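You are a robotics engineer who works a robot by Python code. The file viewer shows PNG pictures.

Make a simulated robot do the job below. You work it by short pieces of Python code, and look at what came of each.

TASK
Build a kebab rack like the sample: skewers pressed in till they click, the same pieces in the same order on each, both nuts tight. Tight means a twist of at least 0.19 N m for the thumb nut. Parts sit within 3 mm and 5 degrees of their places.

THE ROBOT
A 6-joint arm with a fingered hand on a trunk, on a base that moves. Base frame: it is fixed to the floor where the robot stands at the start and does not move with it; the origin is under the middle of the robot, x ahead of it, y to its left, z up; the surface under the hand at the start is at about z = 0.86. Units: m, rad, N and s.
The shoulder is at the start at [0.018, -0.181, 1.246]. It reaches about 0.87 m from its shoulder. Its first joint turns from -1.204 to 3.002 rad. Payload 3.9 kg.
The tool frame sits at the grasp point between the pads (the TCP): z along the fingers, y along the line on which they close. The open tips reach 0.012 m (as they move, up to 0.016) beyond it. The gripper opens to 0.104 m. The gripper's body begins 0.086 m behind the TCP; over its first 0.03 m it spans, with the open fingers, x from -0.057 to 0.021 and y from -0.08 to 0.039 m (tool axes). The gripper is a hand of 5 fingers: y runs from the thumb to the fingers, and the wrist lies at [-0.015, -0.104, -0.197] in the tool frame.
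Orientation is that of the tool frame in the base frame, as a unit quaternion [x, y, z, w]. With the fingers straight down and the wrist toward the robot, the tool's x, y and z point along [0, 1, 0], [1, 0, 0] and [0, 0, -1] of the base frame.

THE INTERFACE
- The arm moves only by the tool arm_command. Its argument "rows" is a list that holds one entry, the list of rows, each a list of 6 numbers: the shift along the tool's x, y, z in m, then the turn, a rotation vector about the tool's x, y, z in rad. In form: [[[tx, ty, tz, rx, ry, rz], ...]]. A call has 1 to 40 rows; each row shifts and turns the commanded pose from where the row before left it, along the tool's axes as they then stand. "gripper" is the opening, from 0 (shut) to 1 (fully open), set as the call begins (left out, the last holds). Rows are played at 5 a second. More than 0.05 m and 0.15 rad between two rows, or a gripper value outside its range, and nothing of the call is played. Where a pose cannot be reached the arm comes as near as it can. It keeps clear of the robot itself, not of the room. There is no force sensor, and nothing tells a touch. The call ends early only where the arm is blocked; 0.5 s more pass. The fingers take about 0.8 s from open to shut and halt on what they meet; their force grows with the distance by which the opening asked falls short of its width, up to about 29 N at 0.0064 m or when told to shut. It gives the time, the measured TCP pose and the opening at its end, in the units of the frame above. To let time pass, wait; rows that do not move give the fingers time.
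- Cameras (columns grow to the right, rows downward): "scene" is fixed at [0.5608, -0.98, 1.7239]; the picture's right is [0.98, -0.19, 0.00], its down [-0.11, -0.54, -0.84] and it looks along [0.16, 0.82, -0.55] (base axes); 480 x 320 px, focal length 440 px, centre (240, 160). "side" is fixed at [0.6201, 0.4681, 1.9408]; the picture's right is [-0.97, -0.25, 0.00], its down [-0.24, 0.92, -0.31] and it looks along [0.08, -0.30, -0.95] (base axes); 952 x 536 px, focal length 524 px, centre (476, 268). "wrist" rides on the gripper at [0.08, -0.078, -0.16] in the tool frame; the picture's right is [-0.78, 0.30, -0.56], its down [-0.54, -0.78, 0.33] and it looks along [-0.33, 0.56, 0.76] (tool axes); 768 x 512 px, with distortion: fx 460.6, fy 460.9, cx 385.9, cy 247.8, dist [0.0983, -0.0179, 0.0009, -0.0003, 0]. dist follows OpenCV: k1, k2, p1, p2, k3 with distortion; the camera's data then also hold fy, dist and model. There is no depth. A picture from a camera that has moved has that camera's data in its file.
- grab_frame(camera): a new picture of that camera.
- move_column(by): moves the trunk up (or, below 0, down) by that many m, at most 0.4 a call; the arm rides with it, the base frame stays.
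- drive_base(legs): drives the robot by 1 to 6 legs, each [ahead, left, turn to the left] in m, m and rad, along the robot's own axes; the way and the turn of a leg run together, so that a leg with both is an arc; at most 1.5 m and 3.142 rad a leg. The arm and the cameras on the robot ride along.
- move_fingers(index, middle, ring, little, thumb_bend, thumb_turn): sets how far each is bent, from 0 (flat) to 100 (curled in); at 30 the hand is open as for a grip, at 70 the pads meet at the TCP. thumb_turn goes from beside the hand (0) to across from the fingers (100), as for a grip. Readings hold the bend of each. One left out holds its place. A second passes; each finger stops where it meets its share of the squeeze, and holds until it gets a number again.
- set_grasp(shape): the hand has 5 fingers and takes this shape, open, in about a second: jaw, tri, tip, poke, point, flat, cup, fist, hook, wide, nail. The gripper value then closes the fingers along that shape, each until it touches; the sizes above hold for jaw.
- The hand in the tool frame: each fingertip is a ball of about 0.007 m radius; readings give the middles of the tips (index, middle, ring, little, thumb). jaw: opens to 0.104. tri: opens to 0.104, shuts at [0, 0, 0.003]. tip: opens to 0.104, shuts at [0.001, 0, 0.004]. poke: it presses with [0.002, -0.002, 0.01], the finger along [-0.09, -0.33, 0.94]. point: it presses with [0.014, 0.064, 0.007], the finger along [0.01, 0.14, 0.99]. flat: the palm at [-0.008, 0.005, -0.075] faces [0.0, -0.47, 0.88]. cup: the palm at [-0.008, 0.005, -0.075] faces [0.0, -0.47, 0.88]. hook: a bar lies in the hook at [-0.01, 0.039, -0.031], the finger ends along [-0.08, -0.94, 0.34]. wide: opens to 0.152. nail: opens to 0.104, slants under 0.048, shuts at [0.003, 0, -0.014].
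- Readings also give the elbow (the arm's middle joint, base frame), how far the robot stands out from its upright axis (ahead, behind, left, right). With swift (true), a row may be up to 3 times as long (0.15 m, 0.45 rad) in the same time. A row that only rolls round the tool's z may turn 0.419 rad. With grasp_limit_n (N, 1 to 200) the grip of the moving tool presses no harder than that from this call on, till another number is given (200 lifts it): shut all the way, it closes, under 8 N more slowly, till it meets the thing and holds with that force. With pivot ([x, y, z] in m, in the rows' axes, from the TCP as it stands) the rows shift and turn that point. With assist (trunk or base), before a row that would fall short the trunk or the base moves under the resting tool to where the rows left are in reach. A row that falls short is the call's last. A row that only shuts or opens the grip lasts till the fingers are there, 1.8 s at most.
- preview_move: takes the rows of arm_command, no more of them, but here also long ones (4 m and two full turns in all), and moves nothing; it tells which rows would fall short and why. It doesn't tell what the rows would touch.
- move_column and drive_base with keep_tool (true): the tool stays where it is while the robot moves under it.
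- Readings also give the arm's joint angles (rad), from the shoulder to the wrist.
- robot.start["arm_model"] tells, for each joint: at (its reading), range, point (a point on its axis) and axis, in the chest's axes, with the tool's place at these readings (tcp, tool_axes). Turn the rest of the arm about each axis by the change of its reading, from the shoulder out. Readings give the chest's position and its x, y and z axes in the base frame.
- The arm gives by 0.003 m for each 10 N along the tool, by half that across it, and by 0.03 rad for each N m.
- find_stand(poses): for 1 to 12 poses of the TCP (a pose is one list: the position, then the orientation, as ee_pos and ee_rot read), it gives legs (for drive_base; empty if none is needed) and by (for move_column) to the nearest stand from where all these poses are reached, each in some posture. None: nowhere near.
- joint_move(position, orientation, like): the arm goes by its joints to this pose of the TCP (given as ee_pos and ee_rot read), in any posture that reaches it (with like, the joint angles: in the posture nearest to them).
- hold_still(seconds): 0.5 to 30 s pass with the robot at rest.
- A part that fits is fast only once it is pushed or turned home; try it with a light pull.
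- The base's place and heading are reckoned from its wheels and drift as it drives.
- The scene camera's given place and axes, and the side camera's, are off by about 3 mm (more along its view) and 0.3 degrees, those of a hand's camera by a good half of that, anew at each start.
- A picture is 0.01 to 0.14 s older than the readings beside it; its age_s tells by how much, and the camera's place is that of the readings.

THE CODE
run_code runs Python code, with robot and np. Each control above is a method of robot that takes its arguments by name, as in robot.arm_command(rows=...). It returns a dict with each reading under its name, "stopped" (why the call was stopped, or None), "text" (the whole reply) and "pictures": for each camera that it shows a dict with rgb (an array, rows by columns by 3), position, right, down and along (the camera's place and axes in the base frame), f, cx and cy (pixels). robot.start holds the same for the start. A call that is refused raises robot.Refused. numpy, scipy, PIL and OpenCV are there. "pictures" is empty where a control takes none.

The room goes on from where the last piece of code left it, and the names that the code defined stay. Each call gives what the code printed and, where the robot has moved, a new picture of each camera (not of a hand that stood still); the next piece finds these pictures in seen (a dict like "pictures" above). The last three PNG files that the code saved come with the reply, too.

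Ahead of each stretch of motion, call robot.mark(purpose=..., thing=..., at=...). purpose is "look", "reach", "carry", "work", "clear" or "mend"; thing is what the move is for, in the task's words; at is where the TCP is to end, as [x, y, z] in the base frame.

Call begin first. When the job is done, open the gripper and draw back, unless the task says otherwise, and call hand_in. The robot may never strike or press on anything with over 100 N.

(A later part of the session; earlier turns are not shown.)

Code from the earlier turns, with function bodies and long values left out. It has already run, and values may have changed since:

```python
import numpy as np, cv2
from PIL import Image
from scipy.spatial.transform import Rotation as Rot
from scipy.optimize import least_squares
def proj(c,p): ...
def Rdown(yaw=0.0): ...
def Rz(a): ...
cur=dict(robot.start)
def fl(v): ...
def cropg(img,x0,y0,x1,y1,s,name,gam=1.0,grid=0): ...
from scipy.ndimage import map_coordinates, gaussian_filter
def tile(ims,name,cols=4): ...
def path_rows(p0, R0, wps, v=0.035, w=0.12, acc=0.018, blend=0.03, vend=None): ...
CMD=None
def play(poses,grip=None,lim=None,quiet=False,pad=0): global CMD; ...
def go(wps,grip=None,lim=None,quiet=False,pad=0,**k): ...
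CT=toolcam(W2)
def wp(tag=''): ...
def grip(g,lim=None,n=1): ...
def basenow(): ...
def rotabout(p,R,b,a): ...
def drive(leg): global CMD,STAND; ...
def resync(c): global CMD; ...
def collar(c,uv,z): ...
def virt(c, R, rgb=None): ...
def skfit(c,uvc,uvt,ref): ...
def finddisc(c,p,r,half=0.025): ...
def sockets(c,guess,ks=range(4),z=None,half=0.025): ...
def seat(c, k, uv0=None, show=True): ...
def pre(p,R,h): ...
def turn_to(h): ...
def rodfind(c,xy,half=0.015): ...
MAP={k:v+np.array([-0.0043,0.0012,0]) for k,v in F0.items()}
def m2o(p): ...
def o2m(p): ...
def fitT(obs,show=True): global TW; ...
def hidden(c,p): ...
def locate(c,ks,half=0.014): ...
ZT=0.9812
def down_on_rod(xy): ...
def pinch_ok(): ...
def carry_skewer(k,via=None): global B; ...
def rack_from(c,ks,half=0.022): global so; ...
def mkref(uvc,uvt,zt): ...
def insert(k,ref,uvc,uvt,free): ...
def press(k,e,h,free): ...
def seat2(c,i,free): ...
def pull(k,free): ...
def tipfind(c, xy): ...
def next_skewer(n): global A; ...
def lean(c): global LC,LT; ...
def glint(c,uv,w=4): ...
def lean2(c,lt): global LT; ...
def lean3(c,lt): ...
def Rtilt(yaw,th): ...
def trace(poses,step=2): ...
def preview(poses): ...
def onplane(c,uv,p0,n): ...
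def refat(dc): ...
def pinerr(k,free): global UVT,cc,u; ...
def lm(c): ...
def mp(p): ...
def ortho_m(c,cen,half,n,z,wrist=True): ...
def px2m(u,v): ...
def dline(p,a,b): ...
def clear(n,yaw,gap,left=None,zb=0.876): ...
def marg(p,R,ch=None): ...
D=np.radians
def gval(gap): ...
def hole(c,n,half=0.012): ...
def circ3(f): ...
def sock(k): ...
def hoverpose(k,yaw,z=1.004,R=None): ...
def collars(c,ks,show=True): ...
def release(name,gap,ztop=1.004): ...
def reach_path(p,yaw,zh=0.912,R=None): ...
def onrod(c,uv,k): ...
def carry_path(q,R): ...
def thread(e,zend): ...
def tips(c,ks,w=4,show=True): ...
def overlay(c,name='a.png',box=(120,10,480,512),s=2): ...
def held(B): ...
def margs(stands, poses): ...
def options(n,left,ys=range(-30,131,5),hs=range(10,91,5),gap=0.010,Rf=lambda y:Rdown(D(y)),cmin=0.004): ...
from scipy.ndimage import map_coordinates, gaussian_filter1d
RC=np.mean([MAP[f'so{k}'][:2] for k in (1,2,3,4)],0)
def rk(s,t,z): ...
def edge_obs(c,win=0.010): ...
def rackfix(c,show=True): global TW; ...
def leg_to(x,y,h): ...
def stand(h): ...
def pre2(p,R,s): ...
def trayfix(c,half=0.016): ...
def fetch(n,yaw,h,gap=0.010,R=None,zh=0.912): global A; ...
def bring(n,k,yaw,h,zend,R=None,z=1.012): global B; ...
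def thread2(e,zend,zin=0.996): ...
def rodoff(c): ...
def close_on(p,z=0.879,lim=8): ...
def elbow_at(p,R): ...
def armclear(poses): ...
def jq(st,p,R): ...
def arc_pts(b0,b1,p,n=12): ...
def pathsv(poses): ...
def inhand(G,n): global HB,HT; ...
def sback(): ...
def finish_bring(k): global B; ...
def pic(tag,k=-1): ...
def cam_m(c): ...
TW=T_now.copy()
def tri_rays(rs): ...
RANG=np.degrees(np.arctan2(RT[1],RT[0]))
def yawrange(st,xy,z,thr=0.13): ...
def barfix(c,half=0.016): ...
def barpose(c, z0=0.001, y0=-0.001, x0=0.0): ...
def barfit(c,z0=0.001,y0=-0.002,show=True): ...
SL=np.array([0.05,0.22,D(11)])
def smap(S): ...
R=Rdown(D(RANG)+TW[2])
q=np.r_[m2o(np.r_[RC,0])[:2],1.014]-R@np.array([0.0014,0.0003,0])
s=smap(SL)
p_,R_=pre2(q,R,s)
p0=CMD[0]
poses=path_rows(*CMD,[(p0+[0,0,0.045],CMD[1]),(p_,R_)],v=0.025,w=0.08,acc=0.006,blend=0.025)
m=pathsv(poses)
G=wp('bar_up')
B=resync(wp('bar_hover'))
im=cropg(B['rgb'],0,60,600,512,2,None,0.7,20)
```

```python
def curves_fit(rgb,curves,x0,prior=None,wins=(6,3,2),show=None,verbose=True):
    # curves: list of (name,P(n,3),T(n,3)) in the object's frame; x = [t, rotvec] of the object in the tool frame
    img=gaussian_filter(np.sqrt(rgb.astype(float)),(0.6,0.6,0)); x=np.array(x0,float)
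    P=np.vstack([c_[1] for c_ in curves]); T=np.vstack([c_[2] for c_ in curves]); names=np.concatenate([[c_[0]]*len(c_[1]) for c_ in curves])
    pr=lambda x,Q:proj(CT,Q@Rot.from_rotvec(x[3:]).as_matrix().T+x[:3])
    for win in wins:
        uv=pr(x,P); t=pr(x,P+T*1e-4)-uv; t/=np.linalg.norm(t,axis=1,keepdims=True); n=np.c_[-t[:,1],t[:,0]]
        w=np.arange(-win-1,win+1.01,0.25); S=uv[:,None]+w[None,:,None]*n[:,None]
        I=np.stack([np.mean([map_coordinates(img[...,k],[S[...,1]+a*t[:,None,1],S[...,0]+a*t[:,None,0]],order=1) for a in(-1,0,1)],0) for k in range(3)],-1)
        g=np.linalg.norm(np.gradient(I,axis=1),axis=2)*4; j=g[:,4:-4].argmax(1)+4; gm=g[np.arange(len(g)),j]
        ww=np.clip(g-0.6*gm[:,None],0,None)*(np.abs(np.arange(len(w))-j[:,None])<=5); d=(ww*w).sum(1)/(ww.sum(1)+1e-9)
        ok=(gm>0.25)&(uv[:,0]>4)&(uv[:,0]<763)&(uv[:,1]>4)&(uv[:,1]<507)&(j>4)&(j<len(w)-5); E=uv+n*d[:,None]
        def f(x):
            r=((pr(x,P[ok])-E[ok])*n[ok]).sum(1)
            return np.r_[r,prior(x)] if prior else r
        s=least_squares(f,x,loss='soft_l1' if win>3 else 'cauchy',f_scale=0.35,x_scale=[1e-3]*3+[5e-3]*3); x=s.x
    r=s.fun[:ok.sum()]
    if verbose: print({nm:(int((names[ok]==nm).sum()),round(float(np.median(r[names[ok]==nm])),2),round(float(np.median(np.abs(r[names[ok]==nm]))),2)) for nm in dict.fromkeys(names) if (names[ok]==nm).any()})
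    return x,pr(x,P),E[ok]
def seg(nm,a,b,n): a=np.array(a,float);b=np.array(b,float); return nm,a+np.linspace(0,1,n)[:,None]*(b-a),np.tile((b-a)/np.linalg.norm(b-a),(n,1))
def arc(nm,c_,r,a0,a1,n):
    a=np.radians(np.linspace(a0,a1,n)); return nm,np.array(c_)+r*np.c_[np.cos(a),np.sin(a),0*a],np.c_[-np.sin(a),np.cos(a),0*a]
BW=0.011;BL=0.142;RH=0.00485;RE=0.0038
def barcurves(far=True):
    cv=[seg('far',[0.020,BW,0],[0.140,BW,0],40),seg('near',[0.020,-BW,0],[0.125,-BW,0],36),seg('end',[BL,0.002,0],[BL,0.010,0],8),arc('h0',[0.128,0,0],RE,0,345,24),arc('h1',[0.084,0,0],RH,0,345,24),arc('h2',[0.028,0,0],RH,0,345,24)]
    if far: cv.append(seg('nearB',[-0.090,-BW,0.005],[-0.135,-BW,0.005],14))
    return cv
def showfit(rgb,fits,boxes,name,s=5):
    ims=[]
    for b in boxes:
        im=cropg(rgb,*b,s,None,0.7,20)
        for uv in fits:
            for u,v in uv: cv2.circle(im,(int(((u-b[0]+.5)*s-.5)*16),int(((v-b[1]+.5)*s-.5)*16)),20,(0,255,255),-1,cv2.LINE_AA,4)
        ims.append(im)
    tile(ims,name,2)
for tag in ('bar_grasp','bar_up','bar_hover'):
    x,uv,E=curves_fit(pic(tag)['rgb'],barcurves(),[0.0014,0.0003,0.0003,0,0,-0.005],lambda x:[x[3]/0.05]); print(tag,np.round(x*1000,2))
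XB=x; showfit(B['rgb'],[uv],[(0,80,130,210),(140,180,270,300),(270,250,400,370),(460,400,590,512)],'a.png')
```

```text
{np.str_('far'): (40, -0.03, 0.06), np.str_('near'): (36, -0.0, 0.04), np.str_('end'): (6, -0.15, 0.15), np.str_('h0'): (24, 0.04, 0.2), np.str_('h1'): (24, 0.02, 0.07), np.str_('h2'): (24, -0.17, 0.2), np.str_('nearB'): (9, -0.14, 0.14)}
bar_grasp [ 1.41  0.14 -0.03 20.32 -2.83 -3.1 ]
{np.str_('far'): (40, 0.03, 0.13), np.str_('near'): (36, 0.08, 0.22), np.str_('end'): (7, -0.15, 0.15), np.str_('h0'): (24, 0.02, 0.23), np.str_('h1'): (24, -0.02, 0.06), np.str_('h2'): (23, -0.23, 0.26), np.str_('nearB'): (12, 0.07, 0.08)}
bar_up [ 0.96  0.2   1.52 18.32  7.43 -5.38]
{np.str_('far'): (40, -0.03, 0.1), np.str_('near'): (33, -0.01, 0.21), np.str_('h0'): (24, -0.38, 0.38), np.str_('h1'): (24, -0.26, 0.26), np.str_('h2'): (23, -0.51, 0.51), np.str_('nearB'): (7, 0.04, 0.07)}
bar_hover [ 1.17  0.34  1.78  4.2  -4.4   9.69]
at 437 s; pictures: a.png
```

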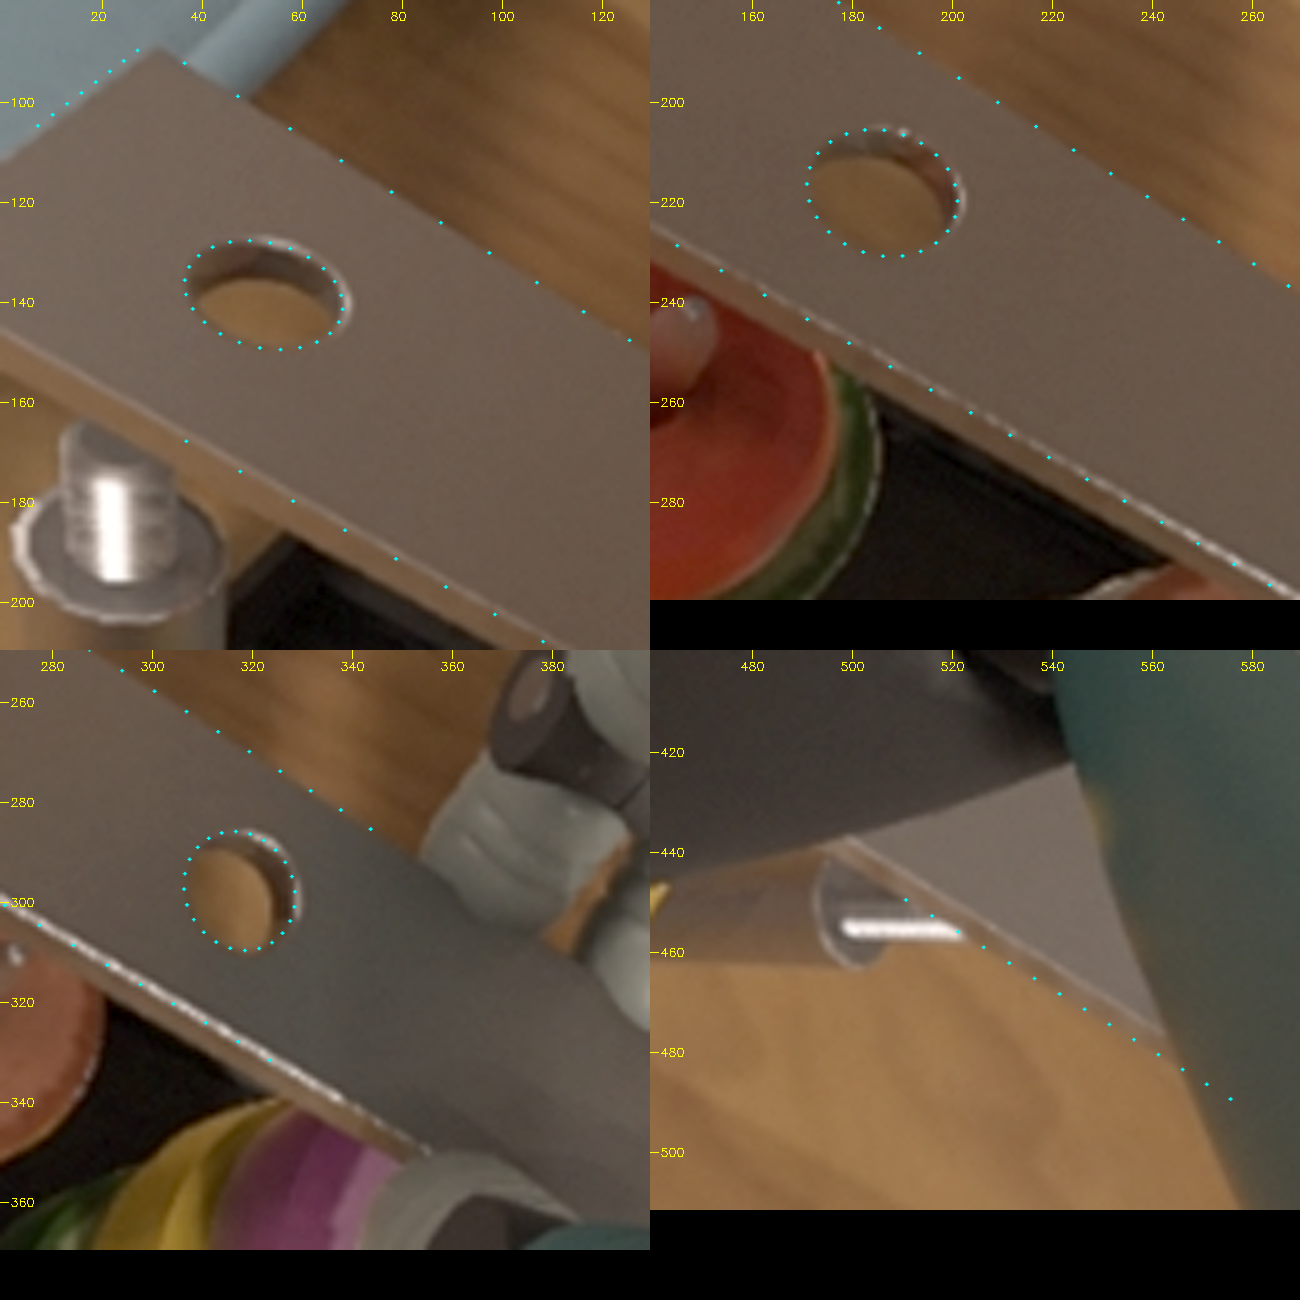

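```python
def barcurves(rh=0.00475,re=0.0037,bw=0.011,bl=0.142):
    cv=[seg('far',[0.020,bw,0.0001],[0.140,bw,0.0001],40),seg('nearB1',[0.020,-bw,0.0049],[0.118,-bw,0.0049],30),seg('end',[bl,0.001,0.0001],[bl,0.010,0.0001],12),seg('nearB',[-0.100,-bw,0.0049],[-0.128,-bw,0.0049],14)]
    for nm,s_,r_ in(('h0',0.128,re),('h1',0.084,rh),('h2',0.028,rh)):
        a=np.degrees(np.arctan2(CT['position'][1],CT['position'][0]-s_)); cv+=[arc(nm+'t',[s_,0,0.0001],r_,a-60,a+60,12),arc(nm+'b',[s_,0,0.0049],r_,a+180-50,a+180+50,10)]
    return cv
for tag,x0 in (('bar_grasp',[0.0014,0.0002,0,0.0,-0.003,-0.003]),('bar_up',[0.001,0.0002,0.001,0,0.002,-0.005]),('bar_hover',[0.001,0.0003,0.001,0,-0.018,0.012])):
    x,uv,E=curves_fit(pic(tag)['rgb'],barcurves(),x0,lambda x:[x[3]/0.03],wins=(3,2.5,2,1.5)); print(tag,np.round(x*1000,2))
XB=x; showfit(B['rgb'],[uv],[(0,80,130,210),(140,180,270,300),(270,250,400,370),(460,400,590,512)],'a.png')
```

```text
{np.str_('far'): (40, 0.04, 0.05), np.str_('nearB1'): (28, -0.02, 0.06), np.str_('end'): (9, 0.0, 0.07), np.str_('nearB'): (13, -0.02, 0.08), np.str_('h0t'): (12, 0.09, 0.09), np.str_('h0b'): (7, 0.44, 0.44), np.str_('h1t'): (12, -0.04, 0.06), np.str_('h1b'): (10, 0.02, 0.02), np.str_('h2t'): (12, -0.08, 0.08), np.str_('h2b'): (10, 0.1, 0.1)}
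bar_grasp [ 1.37  0.01 -0.19  0.44 -3.92 -2.48]
{np.str_('far'): (40, 0.19, 0.19), np.str_('nearB1'): (29, -0.2, 0.23), np.str_('end'): (9, -0.01, 0.01), np.str_('nearB'): (13, 0.08, 0.09), np.str_('h0t'): (12, 0.05, 0.1), np.str_('h0b'): (10, 0.38, 0.38), np.str_('h1t'): (12, 0.25, 0.25), np.str_('h1b'): (10, 0.17, 0.17), np.str_('h2t'): (12, 0.12, 0.18), np.str_('h2b'): (10, 0.23, 0.25)}
bar_up [ 0.89 -0.15  0.69 10.21  2.98 -3.23]
{np.str_('far'): (40, 0.13, 0.14), np.str_('nearB1'): (27, -0.02, 0.08), np.str_('end'): (12, -0.08, 0.08), np.str_('nearB'): (12, 0.09, 0.12), np.str_('h0t'): (12, -0.39, 0.46), np.str_('h0b'): (10, 0.75, 0.75), np.str_('h1t'): (12, 0.14, 0.16), np.str_('h1b'): (10, 0.18, 0.18), np.str_('h2t'): (12, 0.0, 0.14), np.str_('h2b'): (10, 0.12, 0.12)}
bar_hover [  1.2   -0.24   0.37   2.25 -19.92  17.2 ]
at 437 s; pictures: a.png
```

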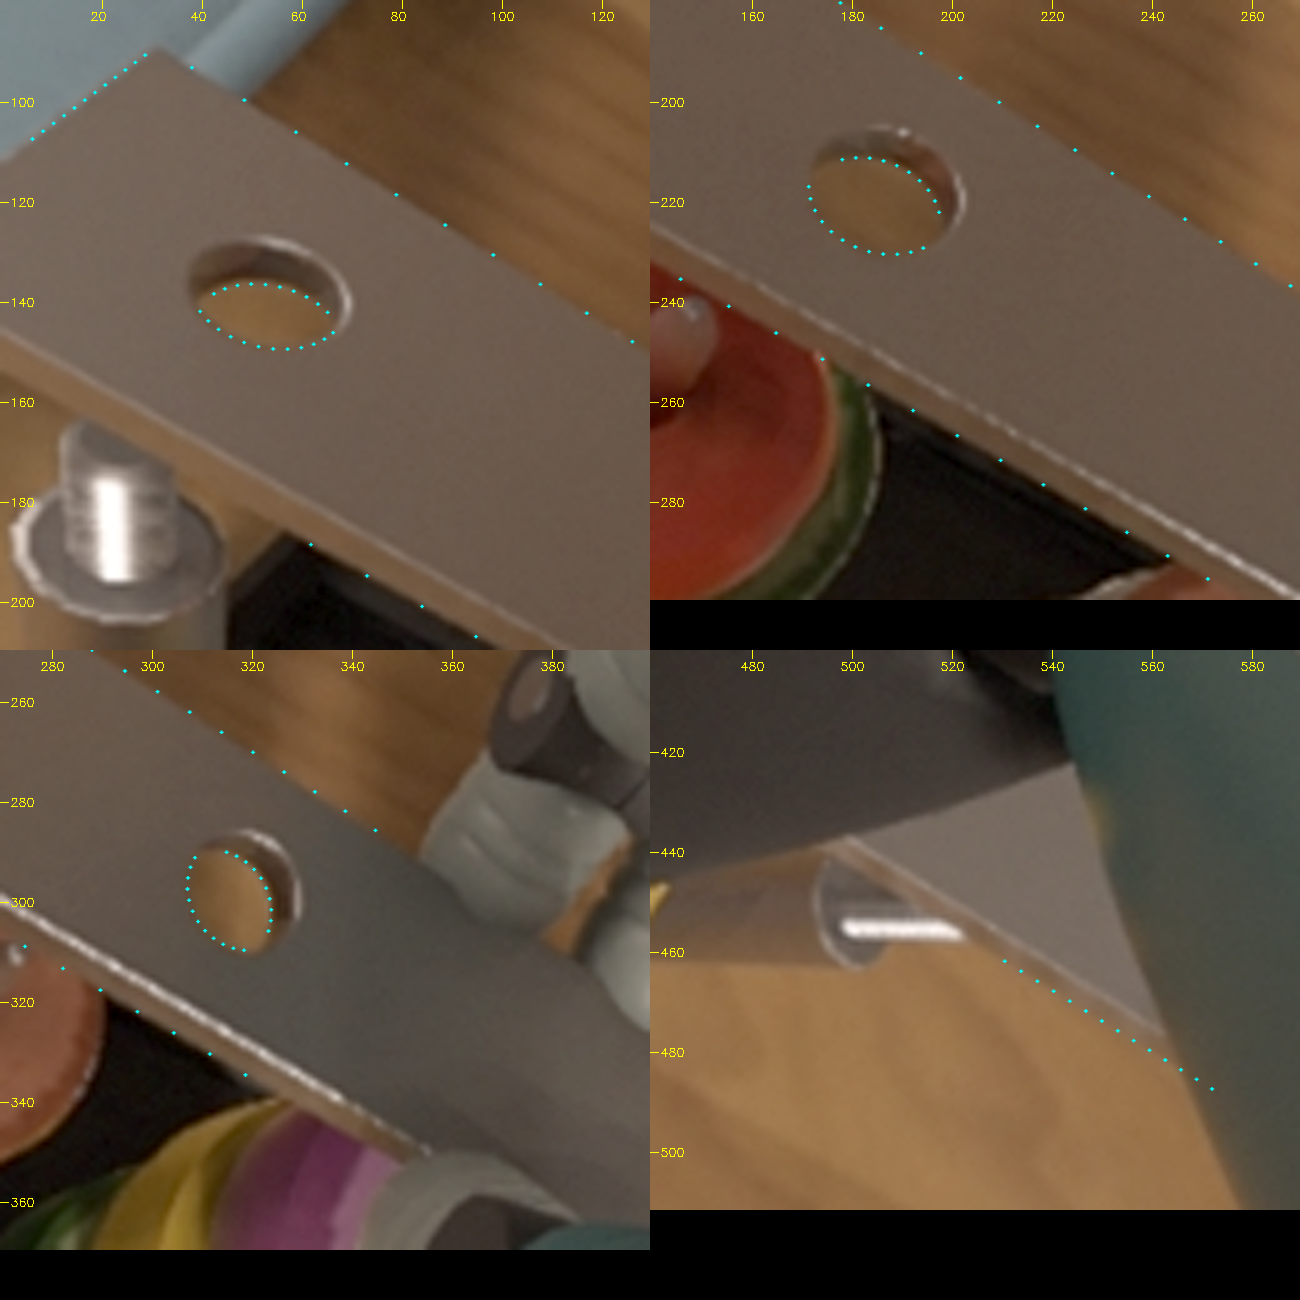

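```python
ZSH=0.9684; RP=0.0056
def Tm(x): M=np.eye(4); M[:3,:3]=Rot.from_rotvec(x[3:]).as_matrix(); M[:3,3]=x[:3]; return M
def xm(M): return np.r_[M[:3,3],Rot.from_matrix(M[:3,:3]).as_rotvec()]
def Tp(p,R): M=np.eye(4); M[:3,:3]=R; M[:3,3]=p; return M
def rack_world():
    o=m2o(rk(0,0,ZSH)); return Tp(o,np.stack([m2o(rk(1,0,ZSH))-o,m2o(rk(0,1,ZSH))-o,[0,0,-1]],1))
def pnp(pts,x0,prior):
    P=np.array([p for p,_ in pts]);U=np.array([u for _,u in pts])
    f=lambda x:np.r_[(proj(CT,P@Rot.from_rotvec(x[3:]).as_matrix().T+x[:3])-U).ravel()/0.5,prior(x)]
    s=least_squares(f,x0,x_scale=[1e-3]*3+[5e-3]*3); print('pnp res px',np.round(s.fun[:2*len(P)]*0.5,2)); return s.x
TW=np.array([0.002,0.003,0.023]); x0=xm(np.linalg.inv(Tp(*B['ee']))@rack_world()); print(np.round(x0*1000,1))
pri=lambda x:[(x[2]-x0[2])/0.001,(x[3]-x0[3])/0.003,(x[4]-x0[4])/0.003]
g4=glint(B,np.array([148,241]),3); g3=glint(B,np.array([272,310]),3); print(g4,g3)
zt=ZSH-ZT
XR=pnp([([0.1282,0,0],(23.2,189.3)),([-0.128,0,0],(500.7,452)),([0.084+0.00045,-0.0001,zt],g4),([0.028+0.00045,-0.0001,zt],g3)],x0,pri); print(np.round(XR*1000,2))
def rackcurves():
    return [arc('p1',[0.1282,0,0],RP,150,400,26),arc('p0',[-0.128,0,0],RP,-140,40,16),seg('near',[-0.11,-0.0500,ZSH-0.862],[0.13,-0.0500,ZSH-0.862],30),
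            seg('p1a',[0.1282-RP*0.85,RP*0.52,0.008],[0.1282-RP*0.85,RP*0.52,0.05],10)]
x,uv,E=curves_fit(B['rgb'],rackcurves(),XR,lambda x:np.array(pri(x))*0.3,wins=(2.5,2,1.5)); print(np.round(x*1000,2))
uv0=proj(CT,np.vstack([c_[1] for c_ in rackcurves()])@Rot.from_rotvec(XR[3:]).as_matrix().T+XR[:3])
showfit(B['rgb'],[uv0],[(0,150,90,240),(460,410,550,500)],'a.png',8); showfit(B['rgb'],[uv],[(0,150,90,240),(460,410,550,500)],'b.png',8)
```

```text
[ 7.9  1.1 45.4  2.8  2.6 -5.7]
[147.7206 241.4294] [272.6155 310.7798]
pnp res px [ 0.15  0.14 -0.09  0.06 -0.17  0.1  -0.   -0.28]
[ 7.71 -1.21 44.17  2.72  3.48 -4.95]
{np.str_('p1'): (23, 0.22, 0.46), np.str_('p0'): (13, 0.09, 0.13), np.str_('near'): (18, -0.01, 0.11), np.str_('p1a'): (10, -0.01, 0.07)}
[ 7.24 -0.55 44.8   6.44  2.09 -6.7 ]
at 437 s; pictures: a.png, b.png
```

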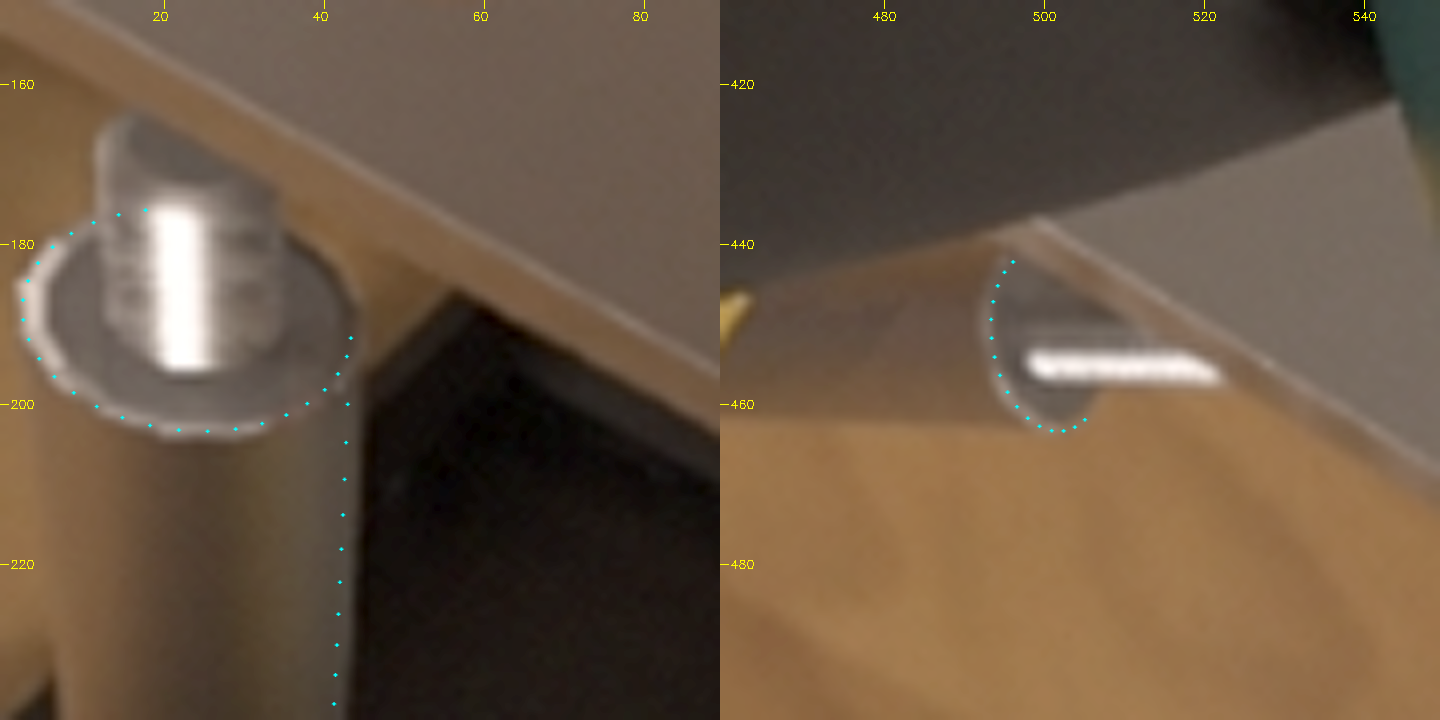

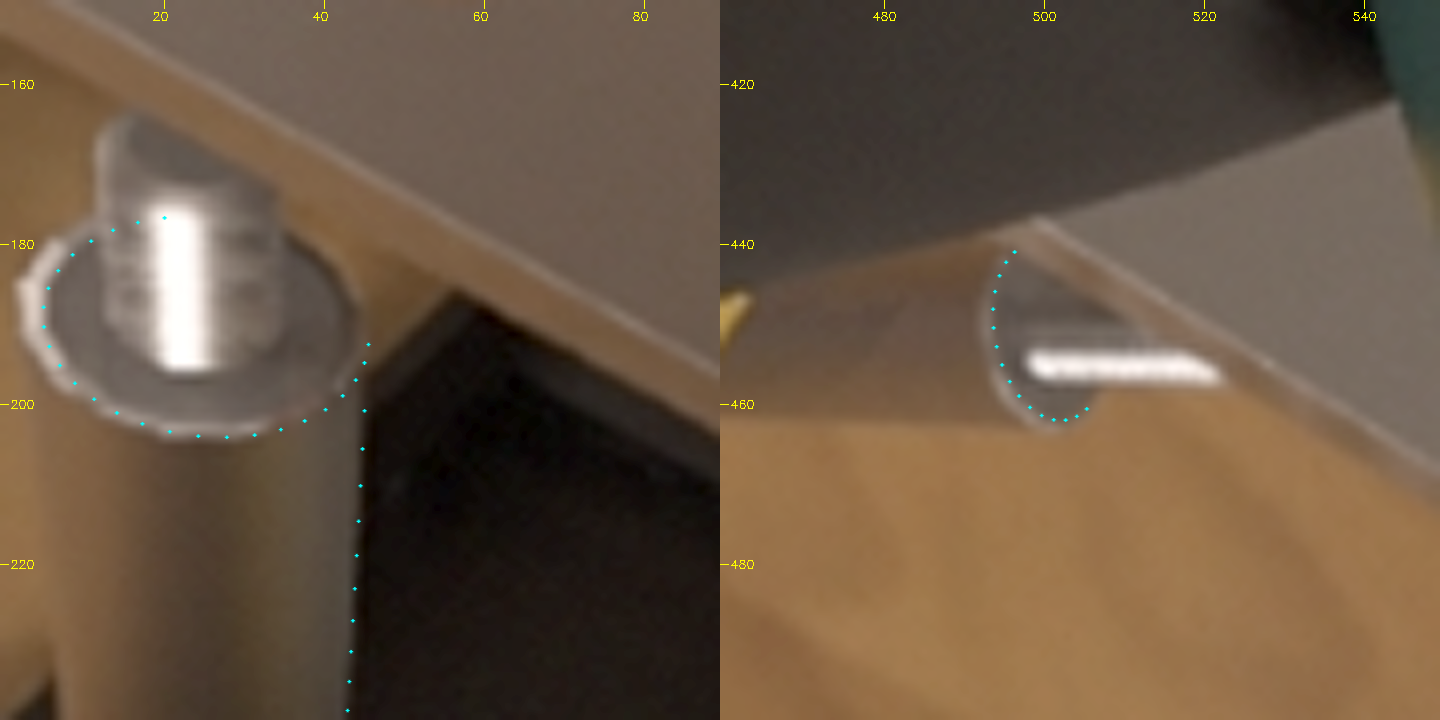

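```python
RP=0.006
def aligned(XR,XB,zr):
    M=Tp(*CMD)@Tm(XR)@Tp([0.0001,0,zr],np.eye(3))@np.linalg.inv(Tm(XB)); return M[:3,3],M[:3,:3]
def report(XR,XB):
    M=np.linalg.inv(Tm(XR))@Tm(XB)
    for nm,s_,s2 in(('post1',0.128,0.1282),('post0',-0.128,-0.128)):
        h=M@[s_,0,0.005,1]; print(nm,'hole off (s,t) mm',np.round([(h[0]-s2)*1000,h[1]*1000],2),'bottom over shoulder',round(-h[2]*1000,2))
    print('rel rot mrad',np.round(xm(M)[3:]*1000,1))
report(XR,XB)
q,R=aligned(XR,XB,-0.0247); print(q-CMD[0])
ee0=Tp(*CMD)
go([(q+[0,0,0.008],R),(q,R)],v=0.006,w=0.01,acc=0.003,blend=0.003)
B=wp('bar_near'); print(cur['fingertips'])
x0=xm(np.linalg.inv(Tp(*CMD))@ee0@Tm(XR))
XB,uvb,E=curves_fit(B['rgb'],barcurves(),XB,lambda x:[x[3]/0.03],wins=(4,3,2,1.5)); print('bar',np.round(XB*1000,2))
uv0=proj(CT,np.vstack([c_[1] for c_ in rackcurves()])@Rot.from_rotvec(x0[3:]).as_matrix().T+x0[:3])
showfit(B['rgb'],[uv0,uvb],[(0,100,130,230),(130,180,260,310),(240,260,370,390),(470,400,600,512)],'a.png',5)
```

```text
post1 hole off (s,t) mm [-6.74  3.66] bottom over shoulder 35.83
post0 hole off (s,t) mm [-6.41 -2.02] bottom over shoulder 41.82
rel rot mrad [ -0.5 -23.4  22.2]
[-0.0013  0.0064 -0.0191]
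t=439.0 n=6 pos [ 0.6179 -0.0593  0.994 ] err mm [ 0.6  1.2 -0.7] rot mrad [-4. -2.  0.] w 0.0204 marg 0.52
[[0.0081, 0.018, 0.0032], [-0.0083, 0.0182, 0.003], [-0.0253, -0.004, -0.0659], [-0.0371, -0.0046, -0.0706], [-0.0004, -0.0144, 0.0014]]
{np.str_('far'): (40, 0.09, 0.13), np.str_('nearB1'): (30, 0.09, 0.12), np.str_('end'): (12, -0.05, 0.06), np.str_('nearB'): (12, 0.14, 0.24), np.str_('h0t'): (12, -0.19, 0.59), np.str_('h0b'): (10, 0.77, 0.77), np.str_('h1t'): (12, -0.2, 0.25), np.str_('h1b'): (10, 0.19, 0.19), np.str_('h2t'): (8, 0.06, 0.19), np.str_('h2b'): (8, 0.16, 0.16)}
bar [  1.16  -0.11   0.67  12.14 -20.91  17.14]
at 439 s; pictures: scene, wrist, side, a.png
```

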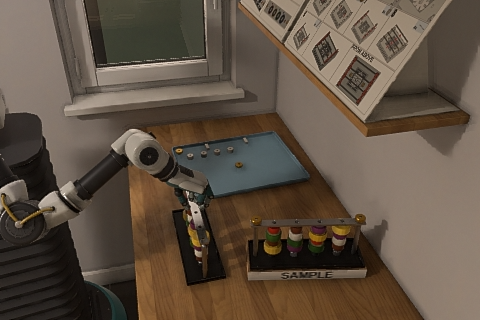

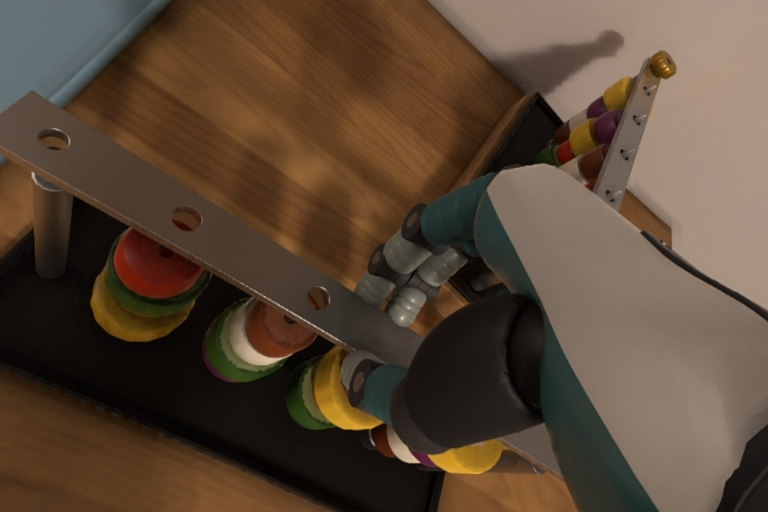

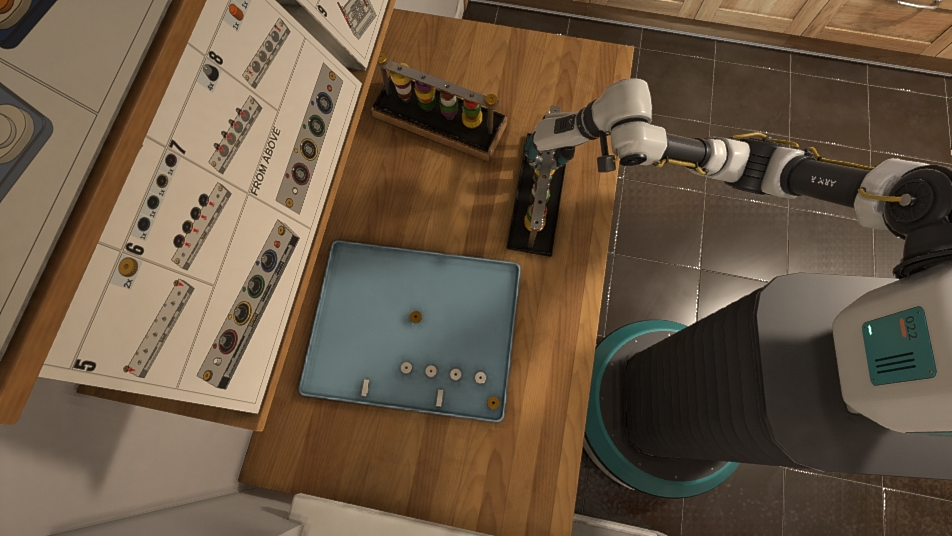

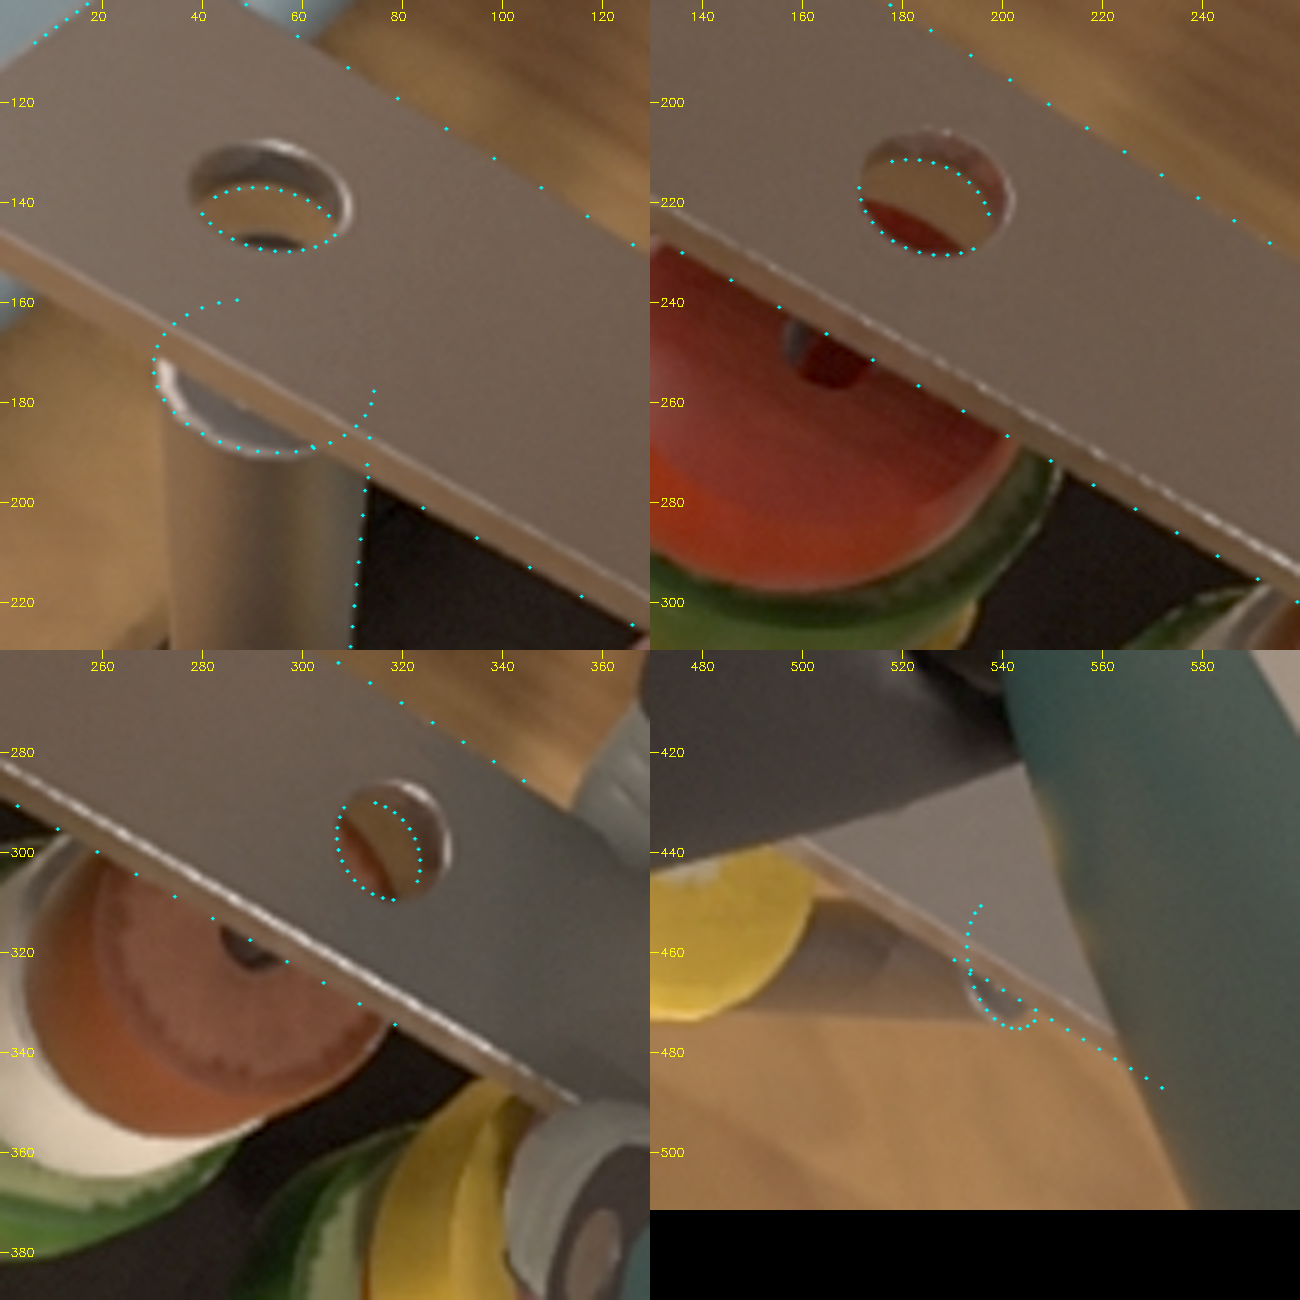

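```python
import inspect
print(x0,XB,XR)
report(x0,XB)
Bn=wp('bar_near2')
xr,uvr,Er=curves_fit(Bn['rgb'],rackcurves(),x0,prior=lambda x:(x-x0)/np.array([1e-3]*3+[6e-3]*3)*0.5,wins=(3,2,2))
xb,uvb,Eb=curves_fit(Bn['rgb'],barcurves(),XB,prior=lambda x:(x-XB)/np.array([1e-3]*3+[6e-3]*3)*0.5,wins=(3,2,2))
print((xr-x0)*1000,(xb-XB)*1000)
report(xr,xb)
from PIL import Image
Image.fromarray(Bn['rgb']).save('w.png')
print(uvr[:26].mean(0),uvr[26:42].mean(0))
```

```text
[ 0.0006 -0.0003  0.0251  0.0022 -0.0199  0.0172] [ 0.0012 -0.0001  0.0007  0.0121 -0.0209  0.0171] [ 0.0077 -0.0012  0.0442  0.0027  0.0035 -0.0049]
post1 hole off (s,t) mm [-0.14  0.07] bottom over shoulder 19.26
post0 hole off (s,t) mm [0.06 0.11] bottom over shoulder 19.54
rel rot mrad [ 9.9 -1.1 -0.2]
{np.str_('p1'): (16, 0.05, 0.16), np.str_('p0'): (9, -0.15, 0.18), np.str_('near'): (19, -0.0, 0.15), np.str_('p1a'): (9, -0.11, 0.12)}
{np.str_('far'): (40, 0.08, 0.13), np.str_('nearB1'): (29, 0.08, 0.1), np.str_('end'): (12, -0.1, 0.1), np.str_('nearB'): (12, 0.09, 0.19), np.str_('h0t'): (12, -0.18, 0.54), np.str_('h0b'): (9, 0.78, 0.78), np.str_('h1t'): (12, -0.22, 0.24), np.str_('h1b'): (9, 0.23, 0.23), np.str_('h2t'): (7, 0.08, 0.23), np.str_('h2b'): (9, 0.18, 0.18)}
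[-0.0451  0.6099  1.2306  8.1112 -2.2336 -2.2353] [-0.0061 -0.0311 -0.0758  0.6429 -0.2744  0.0694]
post1 hole off (s,t) mm [-0.18 -0.44] bottom over shoulder 20.82
post0 hole off (s,t) mm [ 0.02 -1.01] bottom over shoulder 20.58
rel rot mrad [2.5 1.  2.2]
[ 48.5426 179.5467] [536.2107 463.9102]
at 439 s; pictures: w.png
```

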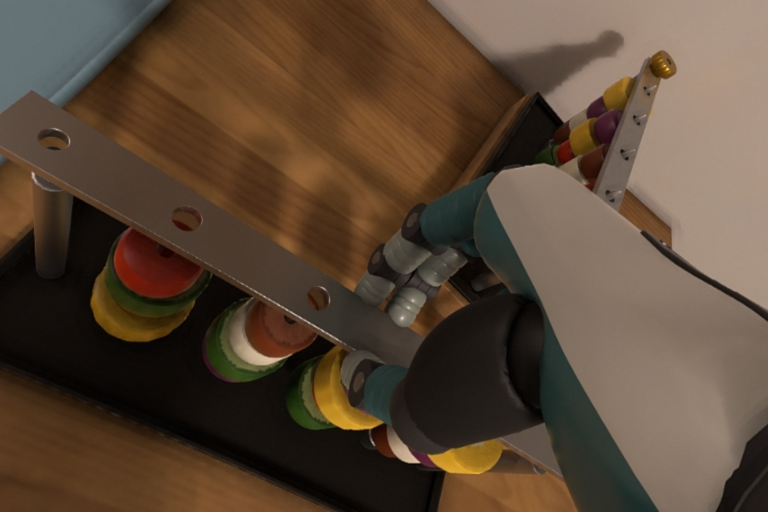

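```python
def prj(x,P): return proj(CT,np.array(P)@Rot.from_rotvec(x[3:]).as_matrix().T+x[:3])
def circ3(c,r,n=24): a=np.linspace(0,2*np.pi,n,endpoint=False); return np.c_[c[0]+r*np.cos(a),c[1]+r*np.sin(a),np.full(n,c[2])]
fits=[prj(x0,circ3([0.1282,0,0],RP)),prj(x0,circ3([-0.128,0,0],RP)),prj(x0,circ3([0.1282,0,-0.0164],0.0025,12)),prj(x0,circ3([-0.128,0,-0.0164],0.0025,12))]
showfit(Bn['rgb'],fits,[(15,110,105,210),(480,420,570,510)],'a.png',s=7)
showfit(Bn['rgb'],[],[(15,110,105,210),(480,420,570,510)],'b.png',s=7)
```

```text
at 439 s; pictures: a.png, b.png
```

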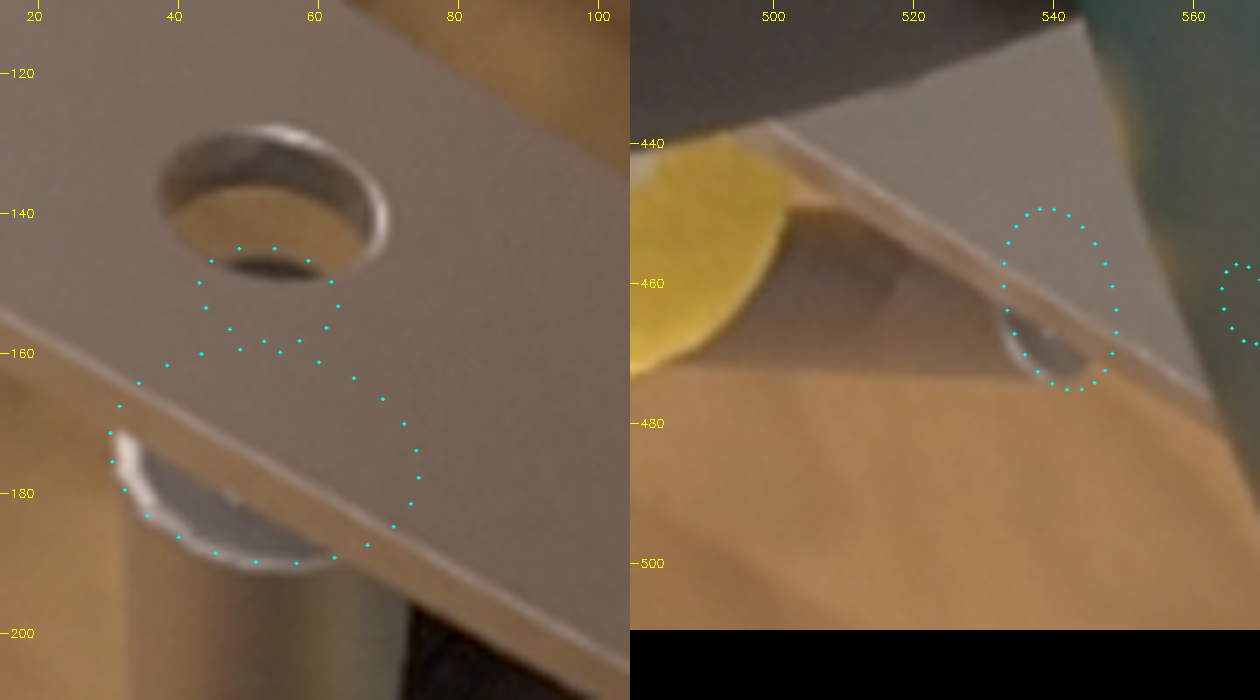

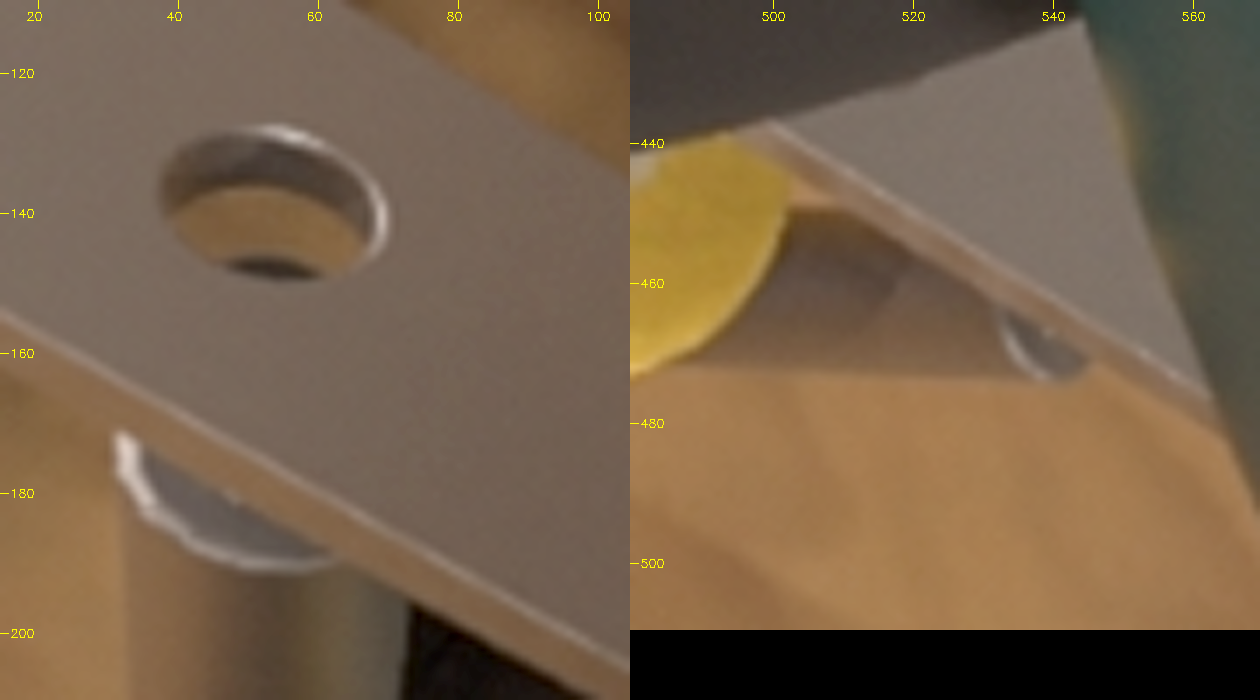

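```python
XR=(x0+xr)/2
report(XR,XB)
p,R=aligned(XR,XB,-0.016)
print(p-CMD[0],Rot.from_matrix(R@CMD[1].T).as_rotvec()*1000)
# keep tilt as is, take only the yaw part
rv=Rot.from_matrix(R@CMD[1].T).as_rotvec(); R=Rz(rv[2])@CMD[1]
ee0=CMD
robot.mark(purpose='carry',thing='top bar',at=fl(p))
go([(np.r_[p[:2],CMD[0][2]-0.0015],R),(p,R)],v=0.003,acc=0.0015)
B=wp('bar_in')
x1=xm(np.linalg.inv(Tp(*CMD))@Tp(*ee0)@Tm(XR))
xb,uvb,Eb=curves_fit(B['rgb'],barcurves(),XB,prior=lambda x:(x-XB)/np.array([1e-3]*3+[6e-3]*3)*0.2,wins=(6,3,2))
print((xb-XB)*1000); report(x1,xb)
fits=[prj(x1,circ3([0.1282,0,0],RP)),prj(x1,circ3([-0.128,0,0],RP)),prj(x1,circ3([0.1282,0,-0.0164],0.0025,12)),uvb]
showfit(B['rgb'],fits,[(5,105,95,205),(490,420,580,510)],'a.png',s=7)
```

```text
post1 hole off (s,t) mm [-0.16 -0.17] bottom over shoulder 20.03
post0 hole off (s,t) mm [ 0.04 -0.43] bottom over shoulder 20.01
rel rot mrad [5.8 0.1 1. ]
[ 0.0002  0.0001 -0.009 ] [ 0.4303 -5.8278  1.0031]
t=440.4 n=5 pos [ 0.6179 -0.0607  0.9864] err mm [ 0.4 -0.2  0.7] rot mrad [-4. -2.  1.] w 0.0204 marg 0.57
{np.str_('far'): (40, 0.01, 0.08), np.str_('nearB1'): (29, 0.07, 0.1), np.str_('end'): (12, -0.03, 0.07), np.str_('nearB'): (11, 0.11, 0.14), np.str_('h0t'): (12, -0.96, 0.96), np.str_('h0b'): (4, 0.1, 0.8), np.str_('h1t'): (12, -0.18, 0.18), np.str_('h1b'): (5, -1.2, 1.2), np.str_('h2t'): (12, 0.04, 0.09), np.str_('h2b'): (8, 0.05, 0.12)}
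[-0.0387  0.0552  0.1674  7.1862  0.7147 -0.0922]
post1 hole off (s,t) mm [-0.13 -0.03] bottom over shoulder 10.93
post0 hole off (s,t) mm [0.07 0.01] bottom over shoulder 10.74
rel rot mrad [13.   0.7 -0.2]
at 440 s; pictures: scene, wrist, side, a.png
```

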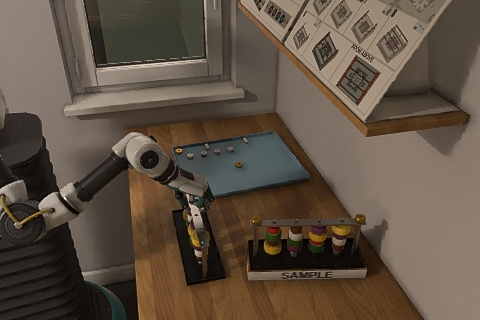

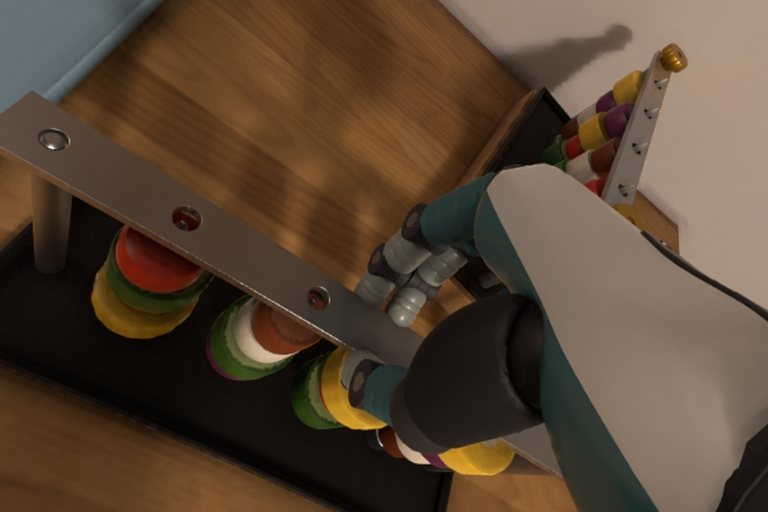

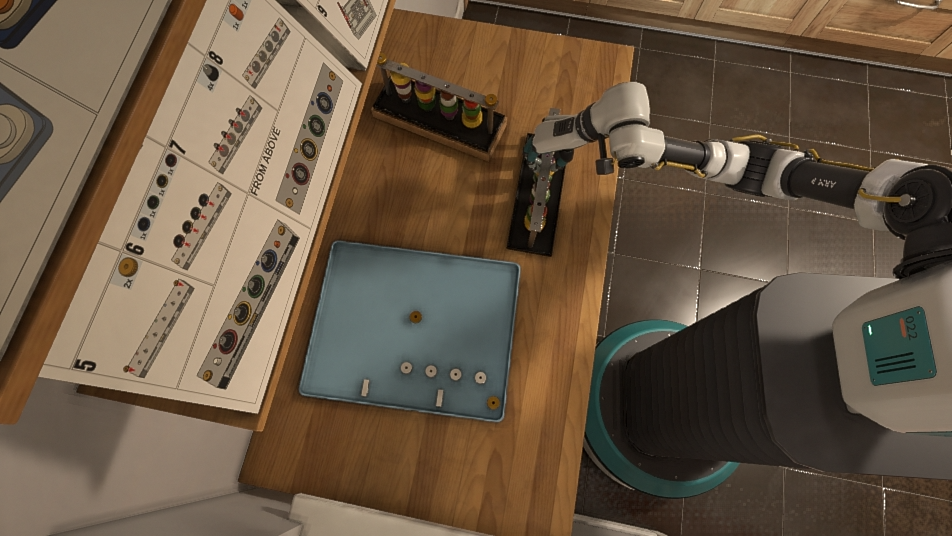

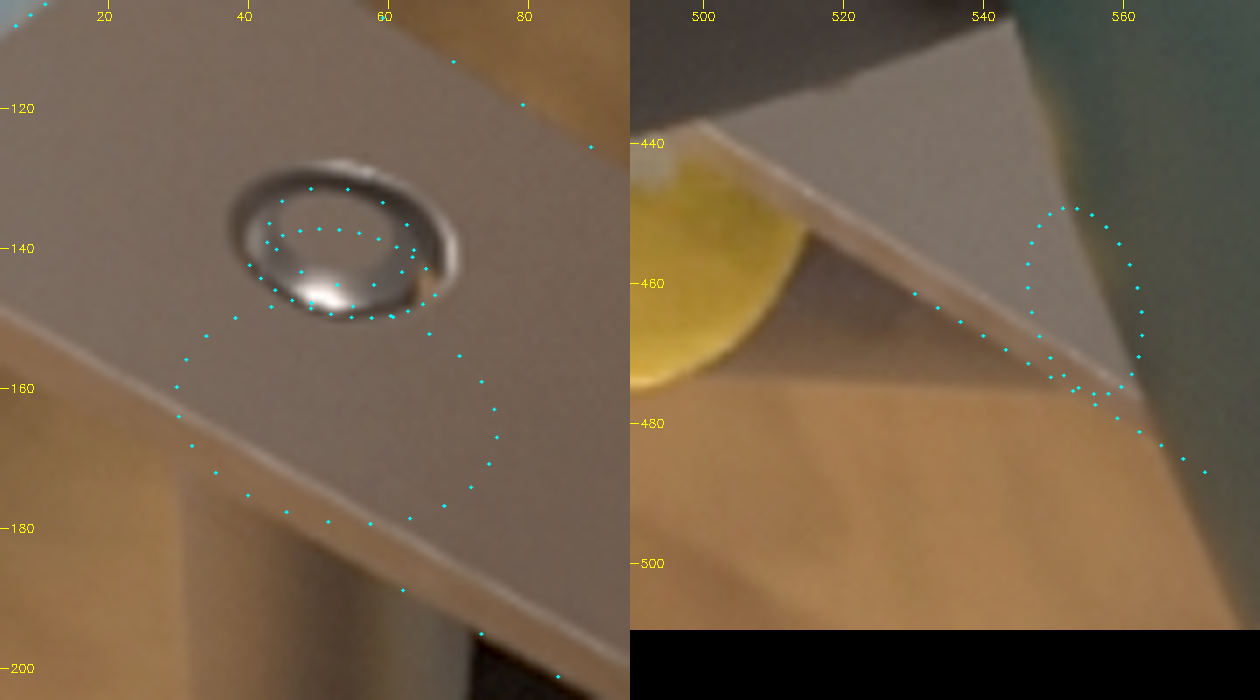

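```python
XR=x1; ee0=CMD
p=CMD[0]+[0,0,-0.0113]
robot.mark(purpose='carry',thing='top bar',at=fl(p))
go([(p,CMD[1])],v=0.004,acc=0.002)
B=wp('bar_seat')
x1=xm(np.linalg.inv(Tp(*CMD))@Tp(*ee0)@Tm(XR))
xb,uvb,Eb=curves_fit(B['rgb'],barcurves(),XB,prior=lambda x:(x-XB)/np.array([1e-3]*3+[6e-3]*3)*0.2,wins=(6,3,2))
print((xb-XB)*1000); report(x1,xb)
fits=[prj(x1,circ3([0.1282,0,-0.0164],0.0025,12)),uvb]
showfit(B['rgb'],fits,[(5,95,95,195),(150,170,240,270)],'a.png',s=7)
S=robot.grab_frame(camera='side')['pictures']['side']; C=robot.grab_frame(camera='scene')['pictures']['scene']
im=cv2.resize(S['rgb'][0:430,0:400],None,fx=3,fy=3,interpolation=cv2.INTER_CUBIC); Image.fromarray(np.rot90(im,-1).copy()).save('b.png')
```

```text
t=441.5 n=4 pos [ 0.6173 -0.0592  0.9747] err mm [-0.2  1.3  0.3] rot mrad [-5. -3.  1.] w 0.0204 marg 0.6
{np.str_('far'): (40, 0.04, 0.11), np.str_('nearB1'): (30, 0.05, 0.14), np.str_('end'): (12, -0.02, 0.05), np.str_('nearB'): (11, 0.11, 0.14), np.str_('h0t'): (7, -1.33, 1.33), np.str_('h0b'): (2, 1.27, 1.27), np.str_('h1t'): (12, 0.02, 0.13), np.str_('h1b'): (5, 0.21, 0.38), np.str_('h2t'): (12, 0.03, 0.07), np.str_('h2b'): (3, 0.21, 1.91)}
[-0.076   0.0778  0.1101 -0.7773 -0.6309 -0.6912]
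post1 hole off (s,t) mm [-0.17  0.01] bottom over shoulder -0.48
post0 hole off (s,t) mm [0.03 0.18] bottom over shoulder -0.34
rel rot mrad [ 5.1 -0.6 -0.7]
at 441 s; pictures: scene, wrist, side, a.png, b.png
```

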